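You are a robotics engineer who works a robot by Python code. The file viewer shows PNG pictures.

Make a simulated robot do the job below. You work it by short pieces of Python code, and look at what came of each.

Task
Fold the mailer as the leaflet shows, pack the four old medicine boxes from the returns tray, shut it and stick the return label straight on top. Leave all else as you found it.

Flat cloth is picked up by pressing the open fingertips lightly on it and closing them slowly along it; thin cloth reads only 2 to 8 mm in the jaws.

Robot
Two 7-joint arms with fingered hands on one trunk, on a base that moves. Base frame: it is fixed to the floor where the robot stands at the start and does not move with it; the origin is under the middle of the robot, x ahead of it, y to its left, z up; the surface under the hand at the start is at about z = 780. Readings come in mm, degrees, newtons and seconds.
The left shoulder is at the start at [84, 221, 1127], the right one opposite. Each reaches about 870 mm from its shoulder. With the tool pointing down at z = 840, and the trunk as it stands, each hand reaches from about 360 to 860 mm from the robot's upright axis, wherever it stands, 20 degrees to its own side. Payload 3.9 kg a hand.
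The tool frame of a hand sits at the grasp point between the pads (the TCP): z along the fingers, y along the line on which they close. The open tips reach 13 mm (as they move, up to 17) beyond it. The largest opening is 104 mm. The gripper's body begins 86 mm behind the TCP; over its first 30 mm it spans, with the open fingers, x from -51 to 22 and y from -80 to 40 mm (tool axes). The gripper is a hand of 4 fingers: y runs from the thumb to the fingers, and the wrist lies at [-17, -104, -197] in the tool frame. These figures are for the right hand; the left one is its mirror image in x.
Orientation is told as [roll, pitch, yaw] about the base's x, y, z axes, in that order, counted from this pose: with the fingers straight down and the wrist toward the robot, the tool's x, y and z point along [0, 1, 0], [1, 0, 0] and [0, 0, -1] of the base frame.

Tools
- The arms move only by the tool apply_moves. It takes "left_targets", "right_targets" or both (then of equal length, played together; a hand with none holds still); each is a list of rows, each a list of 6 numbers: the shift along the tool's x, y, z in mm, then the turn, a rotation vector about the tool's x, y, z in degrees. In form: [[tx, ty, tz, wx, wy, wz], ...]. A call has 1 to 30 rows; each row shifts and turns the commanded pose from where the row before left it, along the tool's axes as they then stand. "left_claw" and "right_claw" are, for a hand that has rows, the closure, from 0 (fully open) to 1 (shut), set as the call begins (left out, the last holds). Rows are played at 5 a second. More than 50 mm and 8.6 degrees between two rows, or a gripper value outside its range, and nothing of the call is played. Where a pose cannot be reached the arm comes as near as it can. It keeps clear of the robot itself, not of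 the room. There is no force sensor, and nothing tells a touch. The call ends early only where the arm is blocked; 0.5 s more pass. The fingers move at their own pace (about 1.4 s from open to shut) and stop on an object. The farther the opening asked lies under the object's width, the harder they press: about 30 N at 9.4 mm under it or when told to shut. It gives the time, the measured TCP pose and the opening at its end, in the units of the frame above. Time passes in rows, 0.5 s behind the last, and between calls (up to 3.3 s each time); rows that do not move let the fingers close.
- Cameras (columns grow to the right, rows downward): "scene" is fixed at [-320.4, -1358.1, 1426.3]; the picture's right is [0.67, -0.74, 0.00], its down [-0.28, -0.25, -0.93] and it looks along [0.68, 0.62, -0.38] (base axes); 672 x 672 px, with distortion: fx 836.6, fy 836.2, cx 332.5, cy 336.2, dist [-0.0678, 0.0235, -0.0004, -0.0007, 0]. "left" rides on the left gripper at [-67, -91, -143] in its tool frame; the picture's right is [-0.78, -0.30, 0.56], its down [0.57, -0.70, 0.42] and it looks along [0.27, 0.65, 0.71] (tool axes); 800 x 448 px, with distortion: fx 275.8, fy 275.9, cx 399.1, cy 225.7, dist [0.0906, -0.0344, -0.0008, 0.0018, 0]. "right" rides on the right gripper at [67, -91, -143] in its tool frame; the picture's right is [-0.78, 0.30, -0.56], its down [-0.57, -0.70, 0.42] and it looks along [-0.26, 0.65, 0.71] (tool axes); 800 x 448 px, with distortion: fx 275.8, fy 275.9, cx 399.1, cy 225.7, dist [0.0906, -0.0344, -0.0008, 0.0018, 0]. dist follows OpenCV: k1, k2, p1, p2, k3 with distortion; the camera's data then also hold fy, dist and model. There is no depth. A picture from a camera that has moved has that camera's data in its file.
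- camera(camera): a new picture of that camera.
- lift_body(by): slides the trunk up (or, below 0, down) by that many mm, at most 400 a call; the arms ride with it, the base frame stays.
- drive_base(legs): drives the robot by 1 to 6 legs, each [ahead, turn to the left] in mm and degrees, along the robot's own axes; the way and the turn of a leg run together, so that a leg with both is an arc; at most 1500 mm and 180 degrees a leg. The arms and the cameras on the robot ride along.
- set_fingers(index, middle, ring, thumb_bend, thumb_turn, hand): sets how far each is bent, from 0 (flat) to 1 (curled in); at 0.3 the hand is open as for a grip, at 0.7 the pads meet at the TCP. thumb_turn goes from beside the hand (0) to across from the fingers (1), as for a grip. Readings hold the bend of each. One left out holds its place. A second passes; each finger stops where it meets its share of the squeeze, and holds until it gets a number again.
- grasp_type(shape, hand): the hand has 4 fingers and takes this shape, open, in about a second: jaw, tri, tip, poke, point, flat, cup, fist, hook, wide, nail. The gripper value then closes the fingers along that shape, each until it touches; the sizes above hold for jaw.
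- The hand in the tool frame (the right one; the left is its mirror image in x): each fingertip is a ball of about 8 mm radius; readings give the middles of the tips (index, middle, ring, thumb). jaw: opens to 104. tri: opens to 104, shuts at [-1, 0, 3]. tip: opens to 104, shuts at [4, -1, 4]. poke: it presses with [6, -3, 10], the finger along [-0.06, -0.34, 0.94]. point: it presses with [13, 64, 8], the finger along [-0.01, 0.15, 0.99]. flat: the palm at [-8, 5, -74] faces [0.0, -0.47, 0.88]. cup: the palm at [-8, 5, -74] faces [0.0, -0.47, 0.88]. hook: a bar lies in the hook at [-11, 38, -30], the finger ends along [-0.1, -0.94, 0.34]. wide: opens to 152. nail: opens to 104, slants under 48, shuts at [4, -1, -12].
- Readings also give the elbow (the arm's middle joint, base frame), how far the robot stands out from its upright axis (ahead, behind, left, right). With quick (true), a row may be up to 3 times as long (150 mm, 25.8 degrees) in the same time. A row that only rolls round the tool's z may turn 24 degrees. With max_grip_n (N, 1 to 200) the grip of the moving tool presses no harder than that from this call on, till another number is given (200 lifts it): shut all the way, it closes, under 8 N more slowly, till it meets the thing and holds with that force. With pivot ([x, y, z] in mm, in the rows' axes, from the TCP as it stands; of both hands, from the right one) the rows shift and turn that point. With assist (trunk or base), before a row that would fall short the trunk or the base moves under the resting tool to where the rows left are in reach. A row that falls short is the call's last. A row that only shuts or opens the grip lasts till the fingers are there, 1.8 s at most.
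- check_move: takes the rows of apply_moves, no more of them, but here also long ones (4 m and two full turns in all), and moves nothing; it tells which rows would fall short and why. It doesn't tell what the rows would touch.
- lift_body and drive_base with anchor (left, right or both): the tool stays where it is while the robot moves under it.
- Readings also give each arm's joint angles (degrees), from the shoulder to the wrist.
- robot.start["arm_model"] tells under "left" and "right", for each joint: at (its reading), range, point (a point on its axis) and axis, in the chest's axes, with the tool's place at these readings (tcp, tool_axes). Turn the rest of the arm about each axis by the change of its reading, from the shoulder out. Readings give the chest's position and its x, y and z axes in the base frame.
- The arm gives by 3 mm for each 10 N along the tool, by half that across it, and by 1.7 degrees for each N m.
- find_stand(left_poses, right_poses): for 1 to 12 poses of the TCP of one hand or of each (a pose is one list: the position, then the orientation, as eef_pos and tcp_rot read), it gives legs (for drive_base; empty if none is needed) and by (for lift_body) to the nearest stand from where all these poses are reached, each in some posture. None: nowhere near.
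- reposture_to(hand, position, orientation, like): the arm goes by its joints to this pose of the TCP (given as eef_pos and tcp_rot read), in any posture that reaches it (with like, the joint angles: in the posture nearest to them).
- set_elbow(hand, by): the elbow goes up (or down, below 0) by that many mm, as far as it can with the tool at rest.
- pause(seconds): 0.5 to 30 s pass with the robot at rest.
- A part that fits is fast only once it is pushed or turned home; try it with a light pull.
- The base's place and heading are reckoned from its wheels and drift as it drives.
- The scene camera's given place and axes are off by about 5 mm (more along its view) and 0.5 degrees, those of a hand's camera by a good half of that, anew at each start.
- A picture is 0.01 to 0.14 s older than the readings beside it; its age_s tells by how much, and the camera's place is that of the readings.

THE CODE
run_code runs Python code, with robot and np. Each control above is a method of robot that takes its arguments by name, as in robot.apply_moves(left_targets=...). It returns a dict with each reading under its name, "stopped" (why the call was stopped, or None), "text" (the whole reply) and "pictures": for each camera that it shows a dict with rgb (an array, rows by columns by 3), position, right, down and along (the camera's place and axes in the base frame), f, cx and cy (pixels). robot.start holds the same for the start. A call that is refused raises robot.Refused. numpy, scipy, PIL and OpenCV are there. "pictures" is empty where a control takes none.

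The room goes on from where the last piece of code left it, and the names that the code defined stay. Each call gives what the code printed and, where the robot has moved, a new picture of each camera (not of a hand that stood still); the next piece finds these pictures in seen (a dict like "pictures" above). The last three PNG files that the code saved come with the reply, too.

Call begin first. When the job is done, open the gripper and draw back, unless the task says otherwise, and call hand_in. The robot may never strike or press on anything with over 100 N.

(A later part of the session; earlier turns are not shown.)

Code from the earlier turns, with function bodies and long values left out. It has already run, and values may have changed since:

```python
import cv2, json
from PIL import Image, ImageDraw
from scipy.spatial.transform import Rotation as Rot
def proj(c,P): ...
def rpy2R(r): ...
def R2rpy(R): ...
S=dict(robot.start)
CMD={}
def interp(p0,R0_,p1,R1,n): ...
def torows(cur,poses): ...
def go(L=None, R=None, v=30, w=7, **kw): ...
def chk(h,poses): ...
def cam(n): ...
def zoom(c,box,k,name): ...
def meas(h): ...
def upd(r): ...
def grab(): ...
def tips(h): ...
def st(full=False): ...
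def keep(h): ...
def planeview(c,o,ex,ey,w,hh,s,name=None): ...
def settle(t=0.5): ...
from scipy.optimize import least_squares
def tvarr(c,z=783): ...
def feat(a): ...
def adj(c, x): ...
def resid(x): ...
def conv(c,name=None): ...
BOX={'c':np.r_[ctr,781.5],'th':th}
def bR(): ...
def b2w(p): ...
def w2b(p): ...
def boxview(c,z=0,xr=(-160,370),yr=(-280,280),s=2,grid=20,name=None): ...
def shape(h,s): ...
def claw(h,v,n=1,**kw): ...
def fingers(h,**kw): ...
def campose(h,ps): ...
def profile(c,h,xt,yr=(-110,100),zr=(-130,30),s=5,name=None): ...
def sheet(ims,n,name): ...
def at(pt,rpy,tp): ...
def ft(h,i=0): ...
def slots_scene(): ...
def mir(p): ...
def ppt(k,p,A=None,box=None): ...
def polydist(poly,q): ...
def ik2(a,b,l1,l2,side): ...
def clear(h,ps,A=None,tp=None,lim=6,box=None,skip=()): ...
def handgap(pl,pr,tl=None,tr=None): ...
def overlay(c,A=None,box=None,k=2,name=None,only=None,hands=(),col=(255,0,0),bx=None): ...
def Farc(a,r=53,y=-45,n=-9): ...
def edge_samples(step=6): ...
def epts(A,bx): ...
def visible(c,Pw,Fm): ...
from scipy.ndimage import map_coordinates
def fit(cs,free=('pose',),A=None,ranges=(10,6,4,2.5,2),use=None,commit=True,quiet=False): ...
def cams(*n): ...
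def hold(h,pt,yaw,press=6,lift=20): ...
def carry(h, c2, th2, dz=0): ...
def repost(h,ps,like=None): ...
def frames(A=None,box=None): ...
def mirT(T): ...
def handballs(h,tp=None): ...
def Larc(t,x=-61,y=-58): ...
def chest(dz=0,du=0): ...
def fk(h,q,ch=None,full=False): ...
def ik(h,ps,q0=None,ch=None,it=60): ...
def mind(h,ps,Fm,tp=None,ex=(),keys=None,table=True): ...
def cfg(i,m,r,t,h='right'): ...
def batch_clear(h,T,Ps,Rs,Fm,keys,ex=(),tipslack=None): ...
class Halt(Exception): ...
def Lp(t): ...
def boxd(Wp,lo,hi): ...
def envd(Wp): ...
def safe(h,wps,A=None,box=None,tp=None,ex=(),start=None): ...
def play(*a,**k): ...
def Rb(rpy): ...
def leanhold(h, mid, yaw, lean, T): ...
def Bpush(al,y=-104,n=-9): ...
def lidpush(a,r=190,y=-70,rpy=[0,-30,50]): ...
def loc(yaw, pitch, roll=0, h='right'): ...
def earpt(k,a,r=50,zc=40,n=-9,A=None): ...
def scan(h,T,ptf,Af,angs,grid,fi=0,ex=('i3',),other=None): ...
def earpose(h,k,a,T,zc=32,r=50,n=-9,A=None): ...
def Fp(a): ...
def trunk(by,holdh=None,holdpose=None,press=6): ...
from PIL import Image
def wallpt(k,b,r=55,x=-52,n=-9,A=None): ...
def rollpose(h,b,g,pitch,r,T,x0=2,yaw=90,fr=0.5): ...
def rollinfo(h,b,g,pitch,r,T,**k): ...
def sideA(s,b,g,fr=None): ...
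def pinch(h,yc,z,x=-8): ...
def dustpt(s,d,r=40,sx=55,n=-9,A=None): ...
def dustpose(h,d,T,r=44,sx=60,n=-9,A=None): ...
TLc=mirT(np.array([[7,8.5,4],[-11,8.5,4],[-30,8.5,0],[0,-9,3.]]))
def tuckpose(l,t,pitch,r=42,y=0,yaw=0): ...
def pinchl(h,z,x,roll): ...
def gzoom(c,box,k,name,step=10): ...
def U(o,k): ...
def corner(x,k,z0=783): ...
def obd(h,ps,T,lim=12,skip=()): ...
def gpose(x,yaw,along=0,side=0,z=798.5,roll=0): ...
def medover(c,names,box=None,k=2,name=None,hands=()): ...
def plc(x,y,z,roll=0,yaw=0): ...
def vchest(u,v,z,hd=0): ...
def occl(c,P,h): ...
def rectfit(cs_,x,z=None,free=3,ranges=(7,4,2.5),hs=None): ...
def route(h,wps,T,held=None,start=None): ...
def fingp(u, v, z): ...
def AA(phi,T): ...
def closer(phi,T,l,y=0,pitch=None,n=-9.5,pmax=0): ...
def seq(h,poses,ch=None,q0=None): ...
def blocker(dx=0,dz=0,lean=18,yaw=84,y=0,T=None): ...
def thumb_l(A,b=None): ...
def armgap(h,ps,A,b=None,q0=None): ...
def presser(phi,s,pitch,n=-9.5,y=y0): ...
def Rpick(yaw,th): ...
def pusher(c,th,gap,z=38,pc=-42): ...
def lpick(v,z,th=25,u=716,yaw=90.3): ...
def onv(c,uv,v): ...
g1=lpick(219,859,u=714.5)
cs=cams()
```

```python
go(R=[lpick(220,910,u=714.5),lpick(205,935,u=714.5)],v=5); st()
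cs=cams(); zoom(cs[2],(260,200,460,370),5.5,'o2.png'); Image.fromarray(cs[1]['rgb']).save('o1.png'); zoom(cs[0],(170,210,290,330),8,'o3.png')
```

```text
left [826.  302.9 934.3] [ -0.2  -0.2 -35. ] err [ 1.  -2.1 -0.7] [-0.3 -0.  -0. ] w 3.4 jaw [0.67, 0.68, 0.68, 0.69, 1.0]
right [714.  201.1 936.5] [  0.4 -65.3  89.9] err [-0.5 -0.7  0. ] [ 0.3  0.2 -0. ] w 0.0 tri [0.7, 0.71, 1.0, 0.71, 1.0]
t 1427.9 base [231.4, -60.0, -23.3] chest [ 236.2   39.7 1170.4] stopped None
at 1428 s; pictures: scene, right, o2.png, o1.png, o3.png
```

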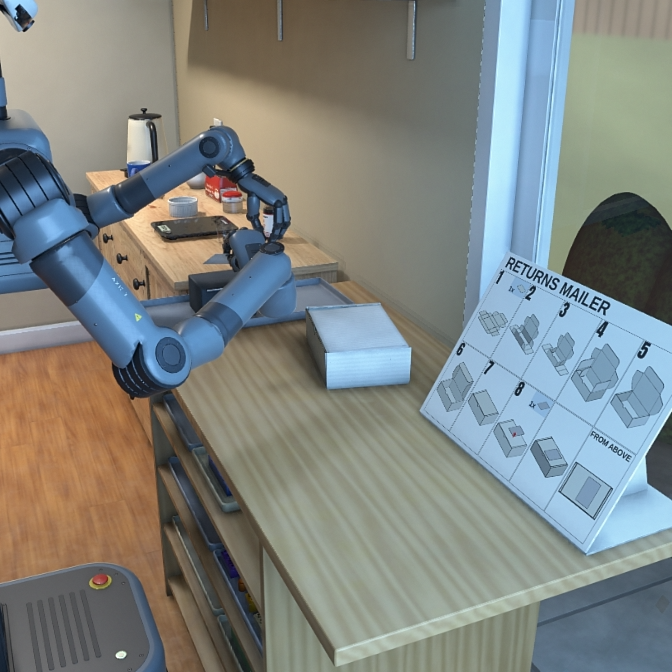

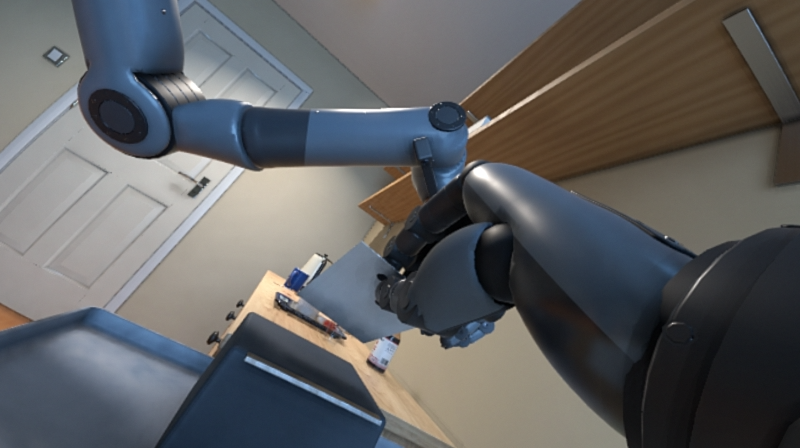

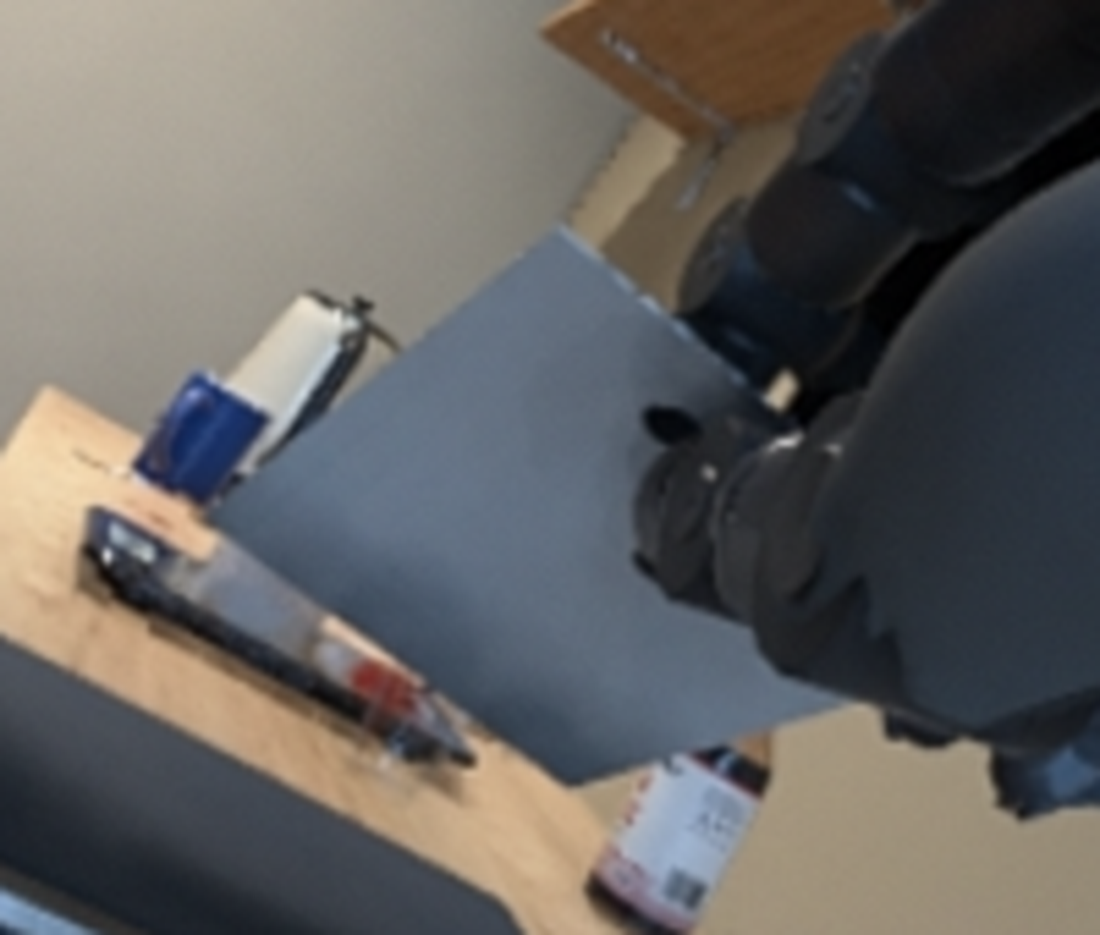

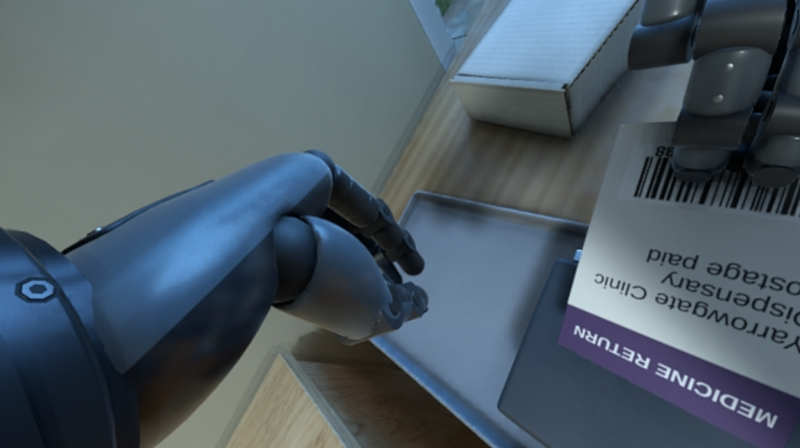

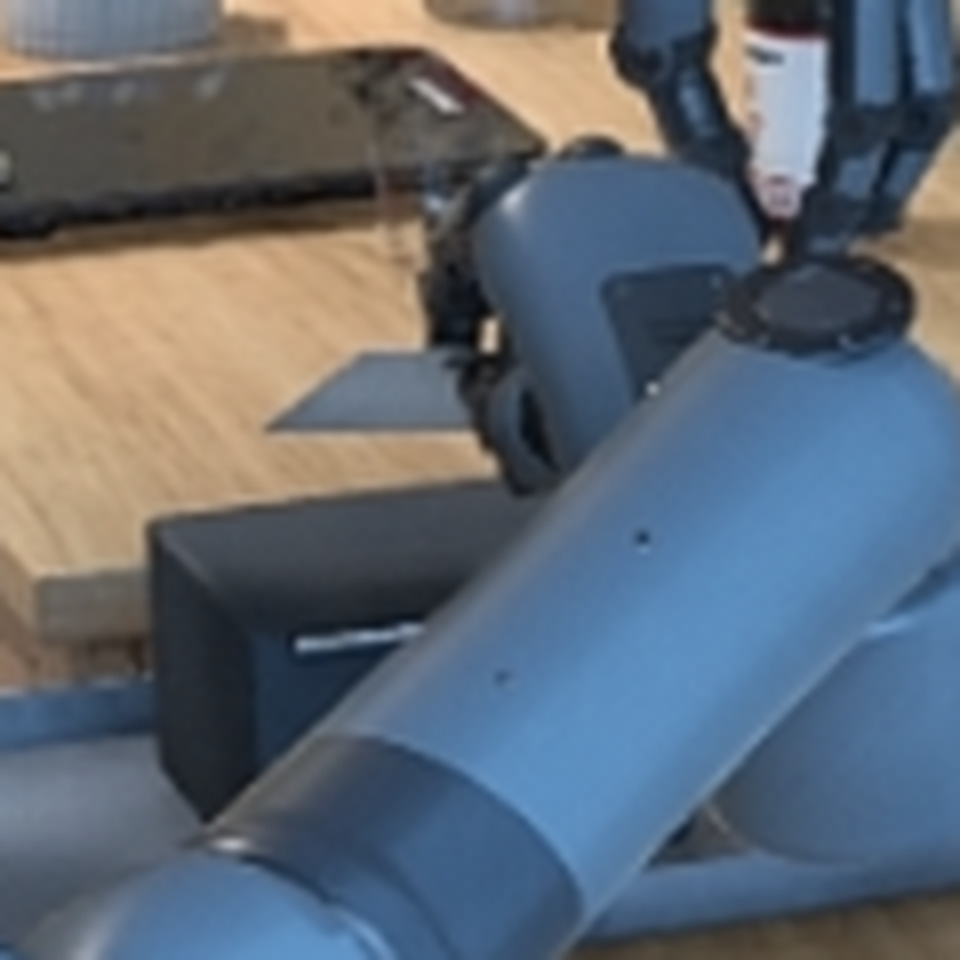

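```python
LL,LW=114.0,76.0
LC={'BL':(-LL/2,LW/2,0),'HL':(LL/2,LW/2,0),'HR':(LL/2,-LW/2,0),'BR':(-LL/2,-LW/2,0)}
def lpose(x): return x[:3],Rot.from_euler('xyz',x[3:],degrees=True).as_matrix()
def lcorn(x,ks=('BL','HL','HR','BR')): p,R=lpose(x); return p+np.array([LC[k] for k in ks],float)@R.T
def labcorners(obs,x0):
    def res(x): return np.concatenate([(proj(c,lcorn(x,[k]))[0]-np.array(uv))*w for c,k,uv,w in obs])
    so=least_squares(res,x0); print('corner fit',so.x.round(1),np.abs(so.fun).max().round(2)); return so.x
def labedge(cs_,x,ranges=(4,2.5,1.5),free=range(6),hands=('left','right'),quiet=False):
    x=np.array(x,float); free=list(free)
    def pts(x):
        cc=list(lcorn(x)); s=np.linspace(.06,.94,20)[:,None]
        return np.concatenate([a+(b-a)*s for a,b in zip(cc,cc[1:]+cc[:1])]),np.concatenate([np.tile((b-a)/np.linalg.norm(b-a),(20,1)) for a,b in zip(cc,cc[1:]+cc[:1])])
    for rg in ranges:
        P,D=pts(x); M=[]
        for c in cs_:
            g=cv2.GaussianBlur(c['rgb'].astype(np.float32),(0,0),0.7); uv=proj(c,P); t=proj(c,P+D)-uv; t/=np.linalg.norm(t,axis=1,keepdims=True); n=np.c_[-t[:,1],t[:,0]]
            H,W_=g.shape[:2]; ok=np.isfinite(uv).all(1)&(np.nan_to_num(uv)>4).all(1)&(np.nan_to_num(uv)<[W_-5,H-5]).all(1)
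            for h in hands: ok&=~occl(c,P,h)
            idx=np.where(ok)[0]
            if not len(idx): continue
            sc=c['f']/np.linalg.norm(P[idx]-c['position'],axis=1); ss=np.linspace(-1,1,33)[None]*np.maximum(rg*sc,1.5)[:,None]
            sm=lambda off:np.stack([map_coordinates(g[...,ch],[uv[idx,None,1]+n[idx,None,1]*(ss+off),uv[idx,None,0]+n[idx,None,0]*(ss+off)],order=1,mode='nearest') for ch in range(3)],-1)
            gr=np.linalg.norm(sm(.7)-sm(-.7),axis=-1); j=(gr*(1-.3*np.linspace(-1,1,33)**2)).argmax(1); good=(gr[np.arange(len(idx)),j]>6)&(j>0)&(j<32)
            M.append((c,idx[good],(uv[idx]+n[idx]*ss[np.arange(len(idx)),j][:,None])[good],n[idx][good]))
        x0=x.copy()
        def res(y):
            z=x0.copy(); z[free]=y; P=pts(z)[0]; return np.concatenate([((proj(c,P[i])-q)*n).sum(1) for c,i,q,n in M]+[(y-x0[free])*0.05])
        so=least_squares(res,x[free],loss='cauchy',f_scale=1.0); x[free]=so.x
    if not quiet: print('edge fit',x.round(1),'n',[len(m[1]) for m in M],'med',np.median(np.abs(so.fun)).round(2))
    return x
def labover(c,x,box=None,k=2,name=None,im=None):
    box=box or (0,0,c['rgb'].shape[1],c['rgb'].shape[0]); im=im or overlay(c,box=box,k=k,only=()); d=ImageDraw.Draw(im)
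    cc=list(lcorn(x)); P=np.concatenate([np.linspace(a,b,8) for a,b in zip(cc,cc[1:]+cc[:1])]); uv=(proj(c,P)+.5-box[:2])*k
    for a,b in zip(uv[:-1],uv[1:]):
        if np.isfinite(a).all() and np.isfinite(b).all(): d.line([tuple(a),tuple(b)],fill=(255,255,0))
    if name: im.save(name)
    return im
obs=[(cs[2],'BL',(361.3,240.4),1),(cs[2],'HL',(296.8,294),1),(cs[2],'HR',(363.1,342.2),1),(cs[1],'HR',(559,344),1),(cs[1],'BR',(620,124),1),(cs[0],'BL',(214.5,253.5),.5),(cs[0],'HL',(203,263.3),.5)]
xl=labcorners(obs,[715,240,915,0,25,90]); xl=labedge(cs[1:],xl)
def inhand(x):
    p,R=meas('right'); pl,Rl=lpose(x); return (R.T@(pl-p),R.T@Rl)
LH=inhand(xl); print(LH[0].round(1)); print(LH[1].round(3)); print(lcorn(xl).round(1))
labover(cs[2],xl,(260,200,460,370),5,'o2.png'); labover(cs[1],xl,(500,80,800,448),3,'o1.png')
```

```text
corner fit [715.  241.5 914.8   6.8  26.3  91.9] 2.21
edge fit [715.5 242.3 914.3   7.9  26.4  91.8] n [39, 60] med 0.3
[-1.7 -3.  46.7]
[[ 0.   1.  -0.1]
 [-0.   0.1  1. ]
 [ 1.  -0.   0. ]]
[[679.4 192.4 944.3]
 [676.2 294.5 893.6]
 [751.6 292.2 884.2]
 [754.8 190.1 934.9]]
at 1428 s; pictures: o2.png, o1.png
```

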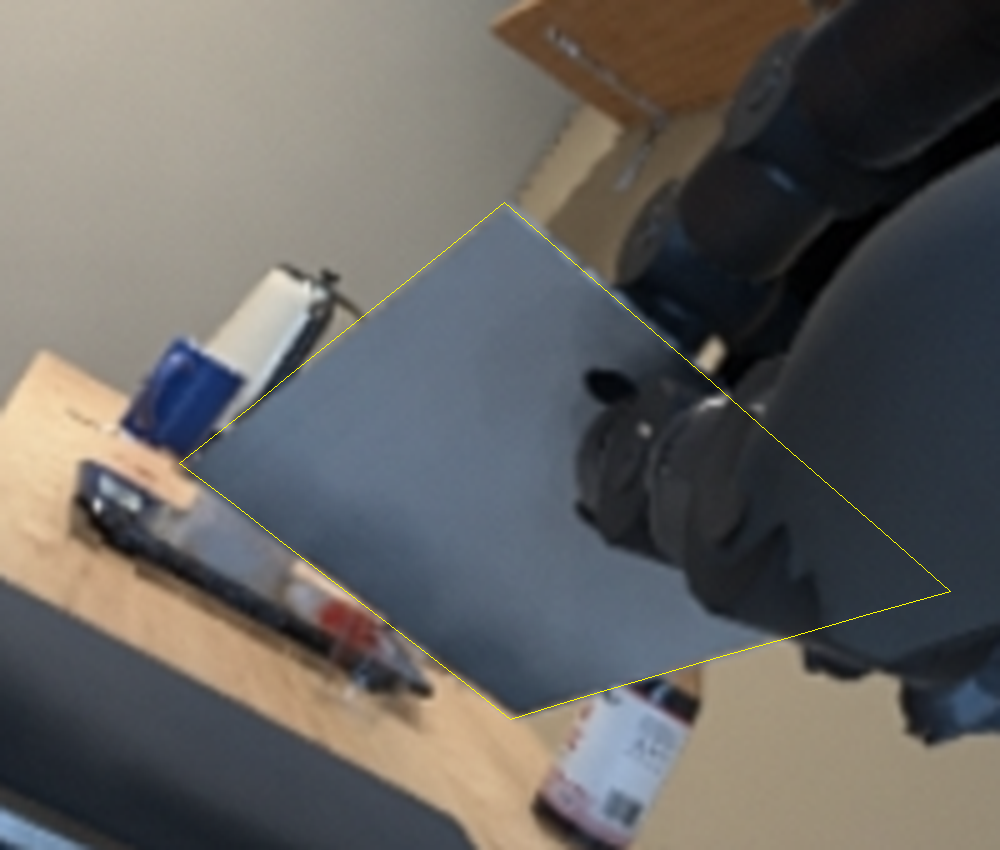

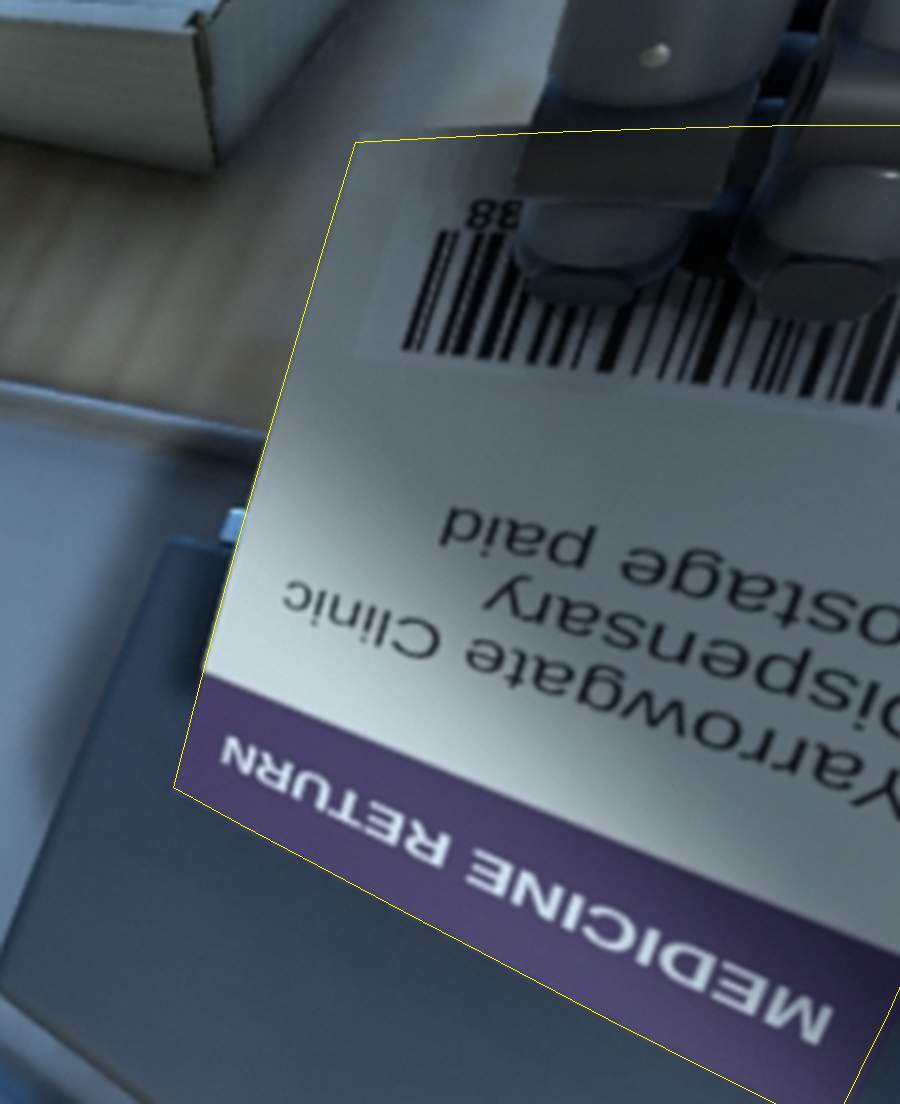

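```python
pm,Rm=meas('right'); TP=(tips('right')-pm)@Rm; print(TP.round(1))
Rl_,tl_=frames()['lid']; print('lid top z at x=-57,0,57', [w2b(ppt('lid',[142+76-x,0,-1.5])).round(1) for x in (-57,0,57)])
YL=-21
def labpose(tilt,h=0,x=57,y=YL,zl=68.6):
    # label with its header edge at box x, h above the lid, tilted by tilt
    R=bR()@Rot.from_euler('y',tilt,degrees=True).as_matrix(); return b2w([x,y,zl+h])-R@[LL/2,0,0],R
def handfor(lp,LH_=None,extra=0):
    p,R=LH_ or LH; Rh=lp[1]@R.T; ph=lp[0]-Rh@p
    if extra:
        piv=ph+Rh@np.array([0,0,3.5]); E=Rot.from_rotvec(bR()[:,1]*np.radians(extra)).as_matrix(); Rh=E@Rh; ph=piv-Rh@np.array([0,0,3.5])
    return ph,Rh
for tilt,ex in [(26,0),(22,0),(20,5),(17,15),(15,20),(13,25)]:
    ps=handfor(labpose(tilt),extra=ex); print(tilt,ex,w2b(ps[0]).round(1),R2rpy(ps[1]).round(1),clear('right',ps,None,TP,lim=15))
hov=handfor(labpose(26,45))
cw=[lpick(130,950,u=714.5),(np.array([775,60,955.]),Rpick(50,25)),(np.array([815,-20,950.]),Rpick(15,25)),hov]
print(chk('right',cw)); q=None; cur=CMD['right']
for ps in cw+[handfor(labpose(15),extra=20)]:
    for s_ in interp(*cur,*ps,4): q,e=ik('right',s_,q)
    cur=ps; print(q.round(),round(e,1),fk('right',q,chest(),True)[3][[3,5]].round().tolist())
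print(route('right',cw,TP))
```

```text
[[  6.8   6.6   3.4]
 [-11.8   5.6   3.7]
 [-30.1  -3.7 -65. ]
 [ -0.1  -5.3   2.2]]
lid top z at x=-57,0,57 [array([-56.5,  -0. ,  66.3]), array([ 0.5,  0. , 67.1]), array([57.5, -0. , 67.9])]
26 0 [-35.7 -18.1 115.2] [-16.5 -64.8   4.4] {}
22 0 [-38.7 -18.1 108.6] [-19.7 -68.6   7.3] {}
20 5 [-39.9 -18.1 105.5] [-17.2 -65.7   5. ] {}
17 15 [-41.5 -18.1 100.9] [-13.1 -59.    1.4] {}
15 20 [-42.4 -18.1  97.7] [-11.8 -56.1   0.3] {}
13 25 [-43.2 -18.1  94.5] [-10.7 -53.1  -0.6] {}
every row is in reach
right fingertips at the last pose, as now bent (base frame): [[752.0, -396.0, 945.0], [742.0, -411.0, 946.0], [677.0, -386.0, 968.0], [742.0, -399.0, 935.0]]
[ 20.  27. -26. 101. 128. -53. -80.] 0.0 [[441.0, -292.0, 934.0], [732.0, -95.0, 940.0]]
[  9.  41. -31. 122. 112.  -2. -72.] 0.1 [[382.0, -355.0, 948.0], [645.0, -121.0, 943.0]]
[ 12.  46. -40. 127. 125.  42. -90.] 0.0 [[393.0, -373.0, 967.0], [605.0, -94.0, 938.0]]
[  14.   33.  -42.  120.  117.   64. -107.] 0.0 [[406.0, -318.0, 931.0], [619.0, -38.0, 930.0]]
[  12.   32.  -43.  116.  123.   63. -107.] 0.3 [[396.0, -313.0, 925.0], [613.0, -36.0, 902.0]]
{}
at 1428 s; pictures: scene
```

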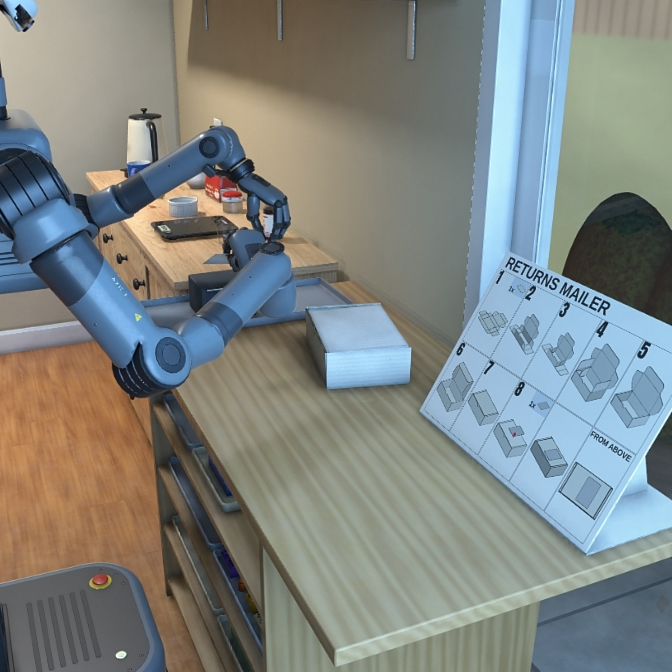

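```python
go(L=(np.array([850,320,1010.]),rpy2R([0,-10,-40])),v=20)
go(R=cw[:3],v=14,w=4); st(); print(S['right_joint angles'],S['right_elbow'])
go(R=hov,v=10,w=4); st(); print(S['right_joint angles'])
lw=(b2w([60,150,150]),Rb([0,-10,-70]))
print(handgap(lw,hov,TLc,TP),safe('left',[lw],tp=TLc),chk('left',[lw]))
```

```text
left [ 848.7  318.4 1008.6] [ -0.1 -10.  -39.8] err [-1.3 -1.6 -1.4] [-0.1  0.1  0.2] w 3.4 jaw [0.67, 0.68, 0.68, 0.69, 1.0]
right [817.  -20.5 949.4] [  0.3 -64.9  14.7] err [ 2.  -0.5 -0.6] [ 0.1  0.1 -0. ] w 0.0 tri [0.71, 0.71, 1.0, 0.7, 1.0]
t 1434.9 base [231.4, -60.0, -23.3] chest [ 235.6   39.1 1171. ] stopped None
[11.2, 45.3, -39.2, 126.5, 125.2, 40.8, -90.9] [205.5, -499.5, 964.0]
left [ 848.6  318.5 1008.6] [ -0.1 -10.  -39.8] err [-1.4 -1.5 -1.4] [-0.1  0.1  0.2] w 3.4 jaw [0.67, 0.68, 0.68, 0.69, 1.0]
right [839.5 -62.5 942. ] [-16.2 -64.8   4.3] err [-1.1 -2.   0.3] [ 0.1 -0.   0.2] w 0.0 tri [0.71, 0.7, 1.0, 0.7, 1.0]
t 1436.8 base [231.4, -60.0, -23.3] chest [ 235.6   39.1 1171. ] stopped None
[12.8, 32.5, -41.3, 120.4, 116.9, 62.7, -107.0]
(152.3, 'i1', 'i3') ((73.4, 'PL', 'i3', 0), (53.4, 'wall', 'palm', 0)) left hand would fall short: row 1 (row 1: the arm is stretched; short by 9.0 mm and 1.0 degrees; no clear posture reaches the last pose from here; it does with the base 100.0 mm ahead and 0.0 to the left; it does with the tool turned by [14.0, -26.0, 4.0] degrees about the base axes; with assist the robot looks for a place from which the rows are in reach)
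left fingertips at the last pose, as now bent (base frame): [[909.0, -329.0, 930.0], [928.0, -334.0, 929.0], [946.0, -339.0, 934.0], [923.0, -311.0, 927.0]]
at 1437 s; pictures: scene, right, left
```

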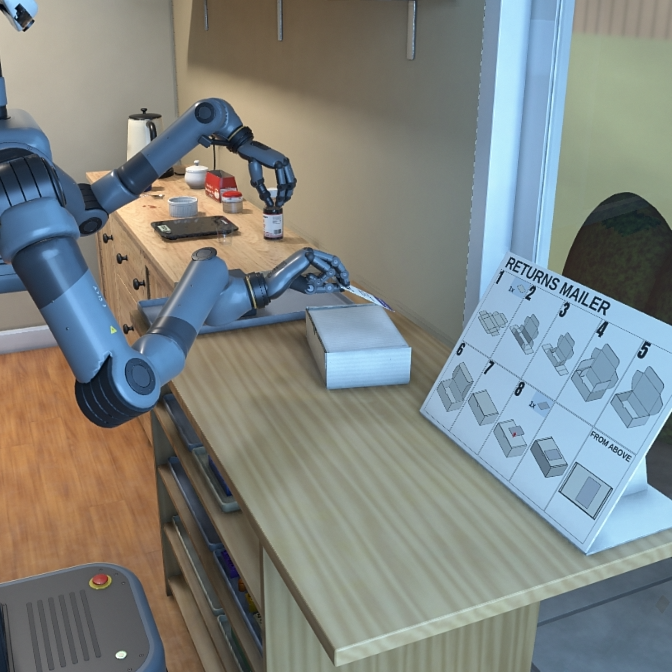

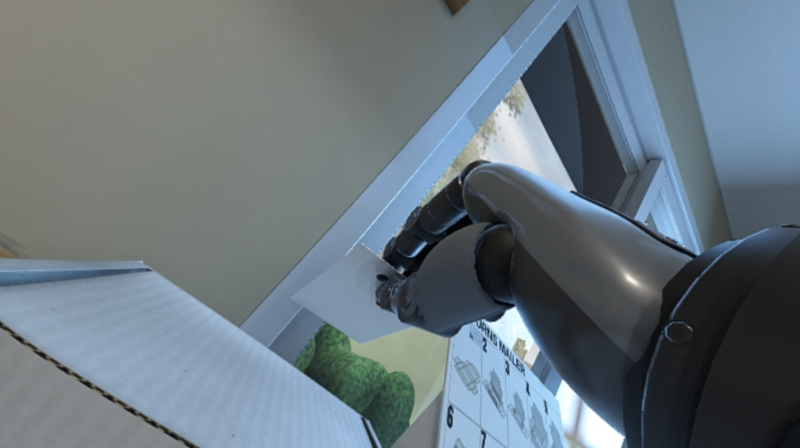

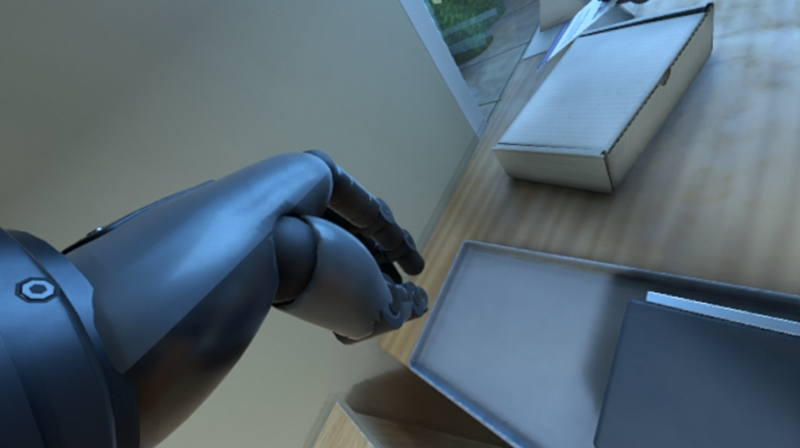

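```python
fin=handfor(labpose(15),extra=20)
for yaw,pc in [(-45,-15),(-55,-20),(-65,-25),(-55,-30)]:
    lw=(b2w([55,85,140]),Rb([0,pc,yaw])); pn=(b2w([47,-21,86]),Rb([0,pc,yaw]))
    print(yaw,pc,handgap(lw,hov,TLc,TP),handgap(pn,fin,TLc,TP),chk('left',[lw,pn])[:90].replace('\n',' '))
    for ps in (lw,pn):
        q,e=ik('left',ps); print('   ',q.round(),round(e,1))
```

```text
-45 -15 (101.4, 'i1', 'i3') (14.9, 'cam', 'i1') every row is in reach left fingertips at the last pose, as now bent (base frame): [[802.0,
    [ 52.  15. -27.  69.  59. -60. -25.] 0.1
    [ 52.   6. -36.  64.  50. -50. -18.] 0.0
-55 -20 (100.4, 'i2', 'i3') (30.7, 'cam', 'i1') every row is in reach left fingertips at the last pose, as now bent (base frame): [[800.0,
    [ 54.  15. -23.  63.  72. -62. -43.] 0.3
    [ 53.   5. -31.  59.  66. -51. -39.] 0.1
-65 -25 (100.7, 'i2', 'i3') (52.3, 't1', 'i3') every row is in reach left fingertips at the last pose, as now bent (base frame): [[798.0,
    [ 60.  13. -18.  48.  85. -68. -63.] 0.1
    [ 59.   4. -25.  46.  81. -57. -61.] 0.0
-55 -30 (101.6, 'i2', 'i3') (37.4, 'cam', 'palm') every row is in reach left fingertips at the last pose, as now bent (base frame): [[800.0,
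    [ 49.  14. -18.  65.  78. -58. -51.] 0.2
    [ 48.   6. -27.  62.  73. -46. -49.] 0.1
at 1437 s; pictures: scene
```

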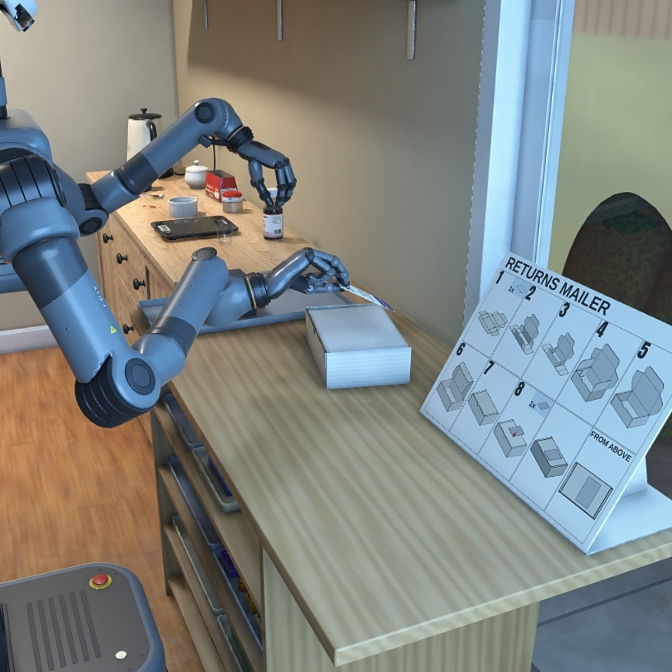

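```python
lw=(b2w([60,70,150]),Rb([0,-18,-58]))
go(L=lw,v=20)
go(R=handfor(labpose(26,15)),v=6); st()
cs=cams(); fit(cs[:2],('pose',),ranges=(6,4,2.5,2))
def labnow():
    p,R=meas('right'); pl=p+R@LH[0]; return np.r_[pl,Rot.from_matrix(R@LH[1]).as_euler('xyz',degrees=True)]
x0=labnow(); print(x0.round(1)); xl=labedge(cs[1:],x0); print(w2b(lcorn(xl)).round(1))
im=overlay(cs[1],box=(350,0,800,350),k=2.6,only=('lid','F','PR','PL')); labover(cs[1],xl,(350,0,800,350),2.6,'o1.png',im)
im=overlay(cs[0],box=(270,230,430,400),k=6,only=('lid','F','PR','PL'),hands=('right',)); labover(cs[0],xl,(270,230,430,400),6,'o2.png',im)
```

```text
left [952.9   1.3 931.9] [ -0.2 -18.  -70.5] err [-0.3 -3.4  0.4] [-0.1  0.2  0. ] w 3.4 jaw [0.67, 0.68, 0.68, 0.69, 1.0]
right [841.5 -63.  910.8] [-16.2 -64.9   4.2] err [ 0.9 -2.5 -0.9] [ 0.1 -0.1  0.1] w 0.0 tri [0.71, 0.71, 1.0, 0.7, 1.0]
t 1442.4 base [231.4, -60.0, -23.3] chest [ 235.6   38.9 1171. ] stopped None
fit [878.6 -51.3 781.5] -13.46 {} n 171 {} med 0.57
[881.4 -74.8 889.3   0.2  25.9 -12.4]
edge fit [881.3 -73.9 888.6  -1.6  28.4 -12.6] n [55, 62] med 0.2
[[-43.4  15.9 133.3]
 [ 56.9  17.5  79. ]
 [ 59.  -58.5  80.9]
 [-41.2 -60.  135.1]]
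at 1442 s; pictures: scene, right, left, o1.png, o2.png
```

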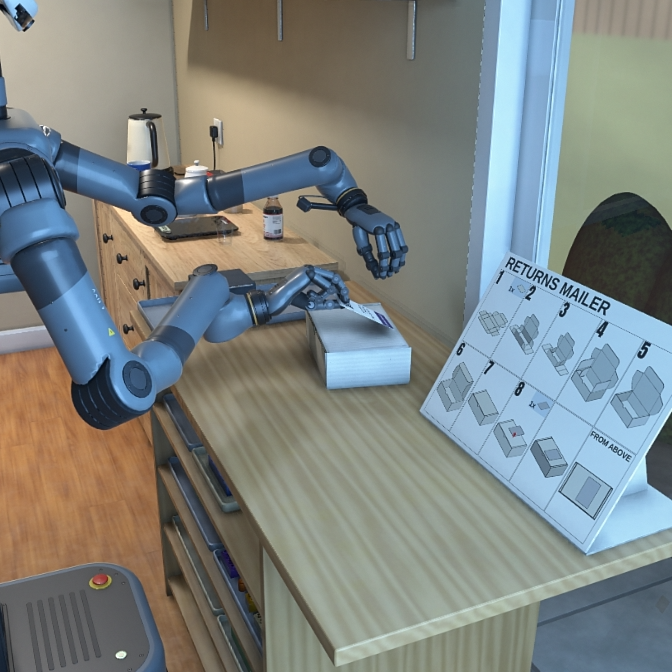

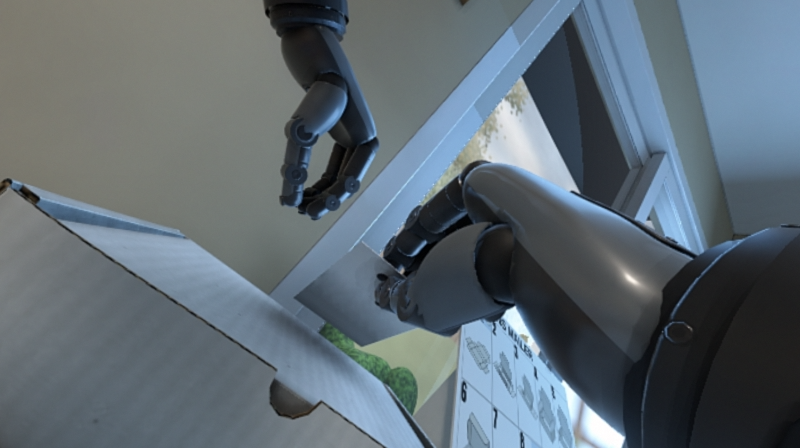

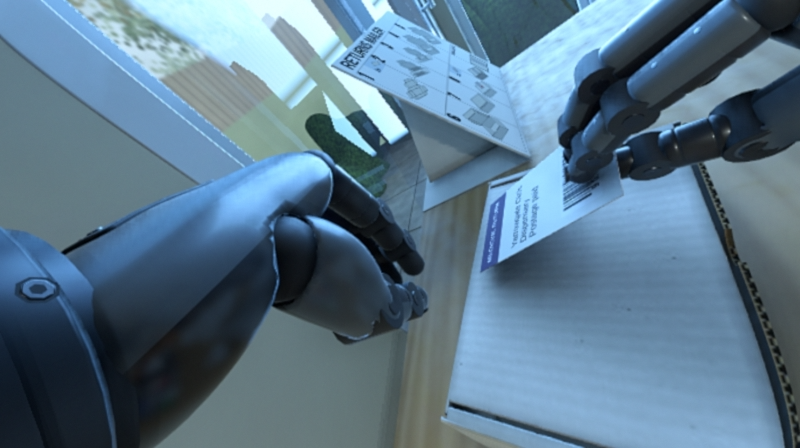

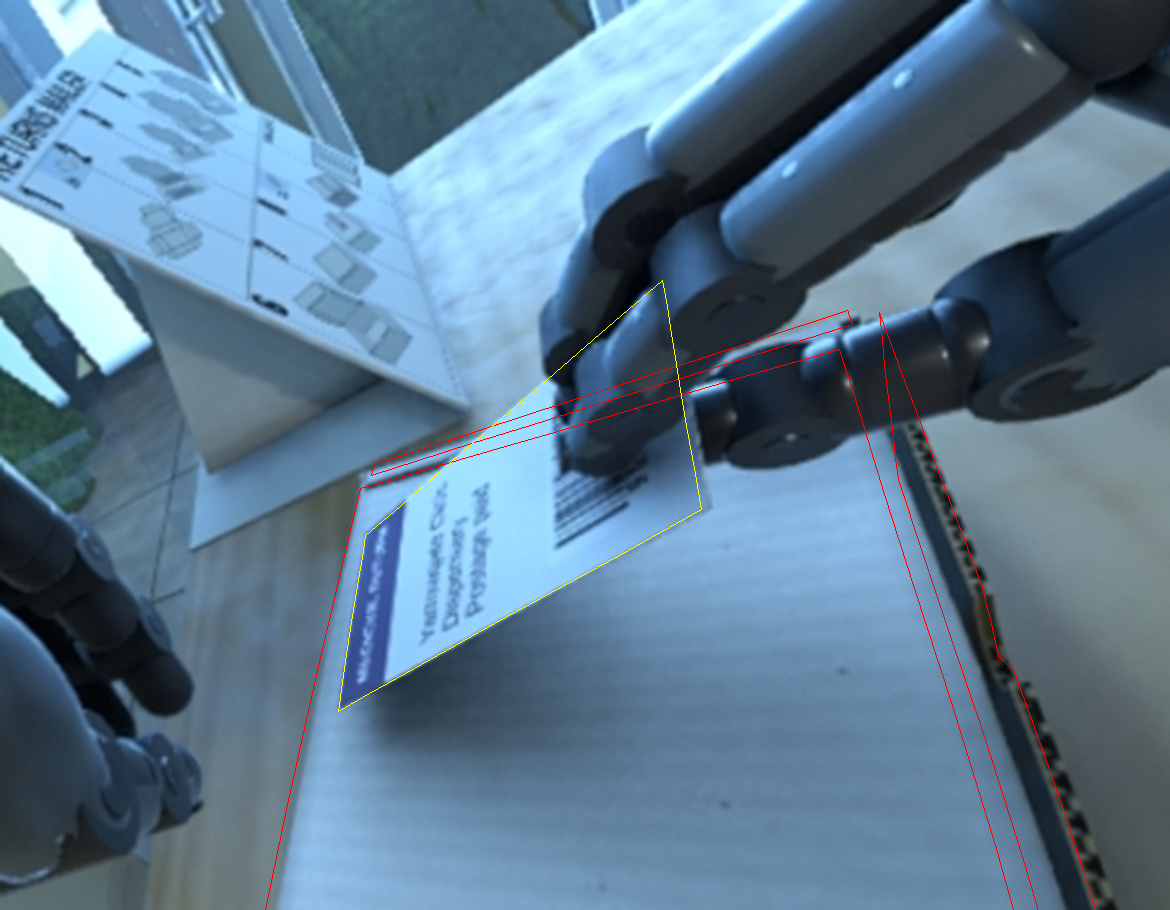

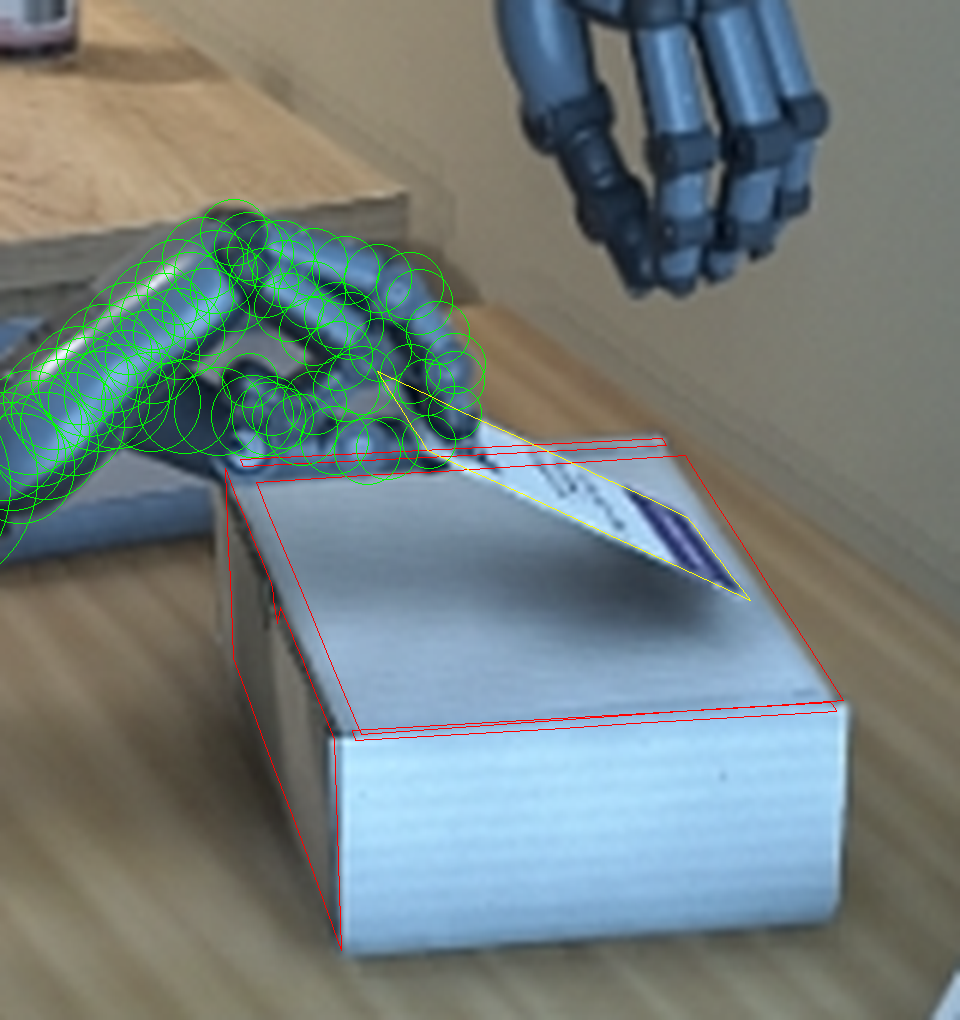

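```python
for cc in ([cs[1]],[cs[0]],[cs[2]],cs): fit(cc,('pose',),ranges=(5,3,2),commit=False)
boxview(cs[1],68,(-100,100),(-135,135),s=4.5,grid=20,name='o1.png')
```

```text
fit [878.7 -50.4 781.5] -13.52 {} n 51 {} med 0.42
fit [878.  -55.  781.5] -13.73 {} n 117 {} med 0.47
fit [876.  -50.1 781.5] -13.23 {} n 33 {} med 0.11
fit [878.6 -50.9 781.5] -13.3 {} n 210 {} med 0.71
at 1442 s; pictures: o1.png
```

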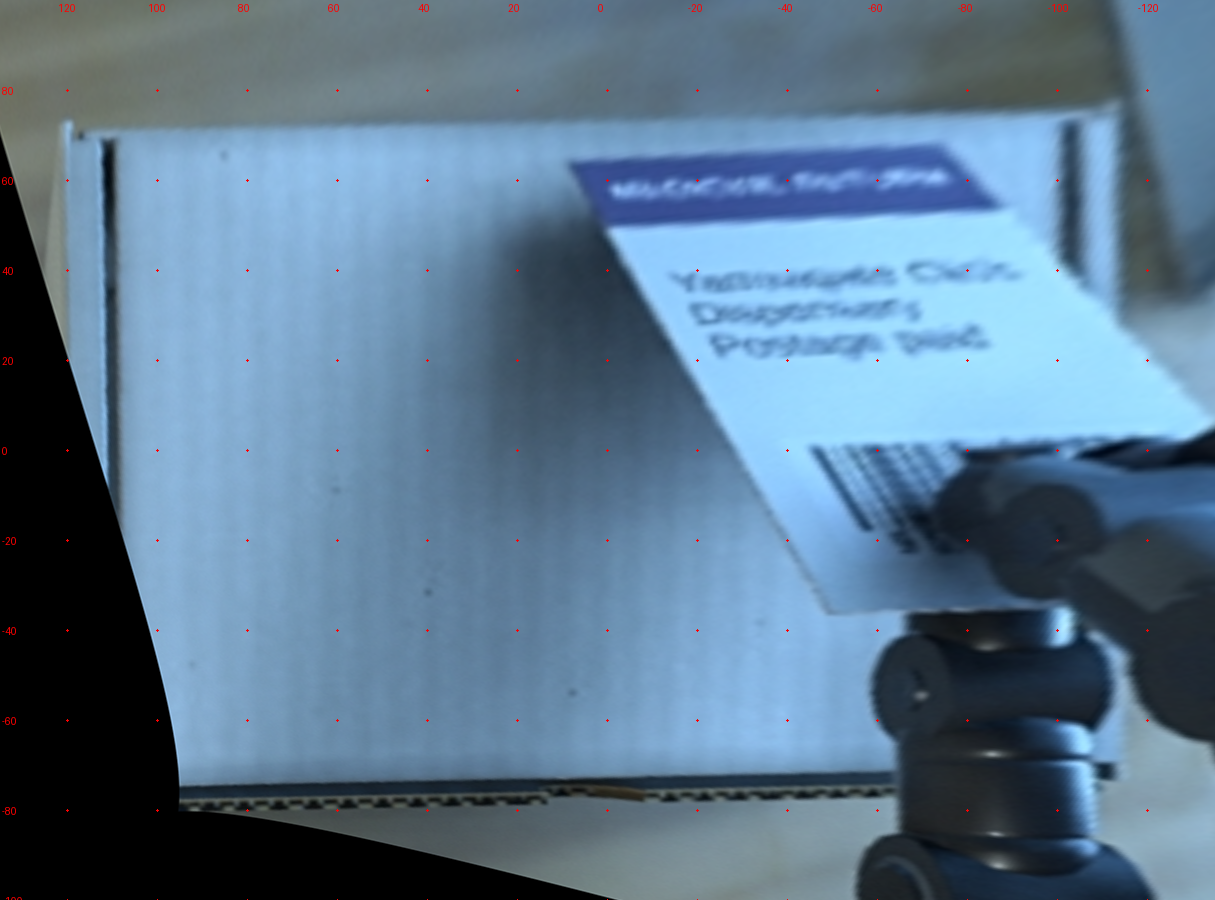

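```python
BOX.update(c=b2w([0.2,2,0]),th=-12.45); LH=inhand(xl); print(LH[0].round(1))
s1=handfor(labpose(28,0,zl=68.2)); s2=handfor(labpose(20,zl=68.2),extra=10); s3=handfor(labpose(15,zl=68.2),extra=17)
for s_ in (s1,s2,s3): print(w2b(s_[0]).round(1),R2rpy(s_[1]).round(1),clear('right',s_,None,TP,lim=30))
go(R=s1,v=3,w=2); go(R=[s2,s3],v=2.5,w=2); st(); print(w2b(tips('right')).round(1))
cs=cams(); p_,R_=labpose(15,zl=68.2); x0=np.r_[p_,Rot.from_matrix(R_).as_euler('xyz',degrees=True)]; xl=labedge(cs[1:2],x0,ranges=(6,4,2.5,1.5)); print(w2b(lcorn(xl)).round(1))
labover(cs[1],xl,(400,80,800,350),3,'o1.png'); zoom(cs[0],(270,260,430,400),6,'o2.png')
```

```text
[-0.8 -3.6 46.7]
[-34.7 -19.1 116.9] [-13.2 -65.7   0.9] {}
[-40.3 -19.1 104.3] [-12.2 -63.7  -0.1] {'F': ('t2', 23.7), 'lid': ('t2', 21.8), 'T': ('t2', 23.0)}
[-42.9 -19.1  96.1] [-11.3 -61.8  -0.9] {'F': ('t2', 15.8), 'lid': ('t2', 14.3), 'T': ('t2', 15.0)}
left [952.8   1.2 932. ] [ -0.2 -18.1 -70.5] err [-0.4 -3.4  0.5] [-0.2  0.1  0. ] w 3.4 jaw [0.67, 0.68, 0.68, 0.69, 1.0]
right [834.6 -60.6 878.1] [-11.  -61.8  -1. ] err [ 1.4 -1.8  0.5] [ 0.1 -0.1  0.1] w 0.0 tri [0.71, 0.71, 1.0, 0.7, 1.0]
t 1445.9 base [231.4, -60.0, -23.3] chest [ 235.6   39.  1171. ] stopped None
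[[-35.4 -13.2 100.2]
 [-35.3 -31.4 102.1]
 [-99.6 -49.8 126.2]
 [-41.2 -21.6  90. ]]
edge fit [876.3 -71.8 865.   -0.2  15.1 -12.6] n [59] med 0.1
[[-53.   15.7  98.2]
 [ 57.   15.3  68.5]
 [ 56.8 -60.7  68.7]
 [-53.2 -60.3  98.4]]
at 1446 s; pictures: scene, right, o1.png, o2.png
```

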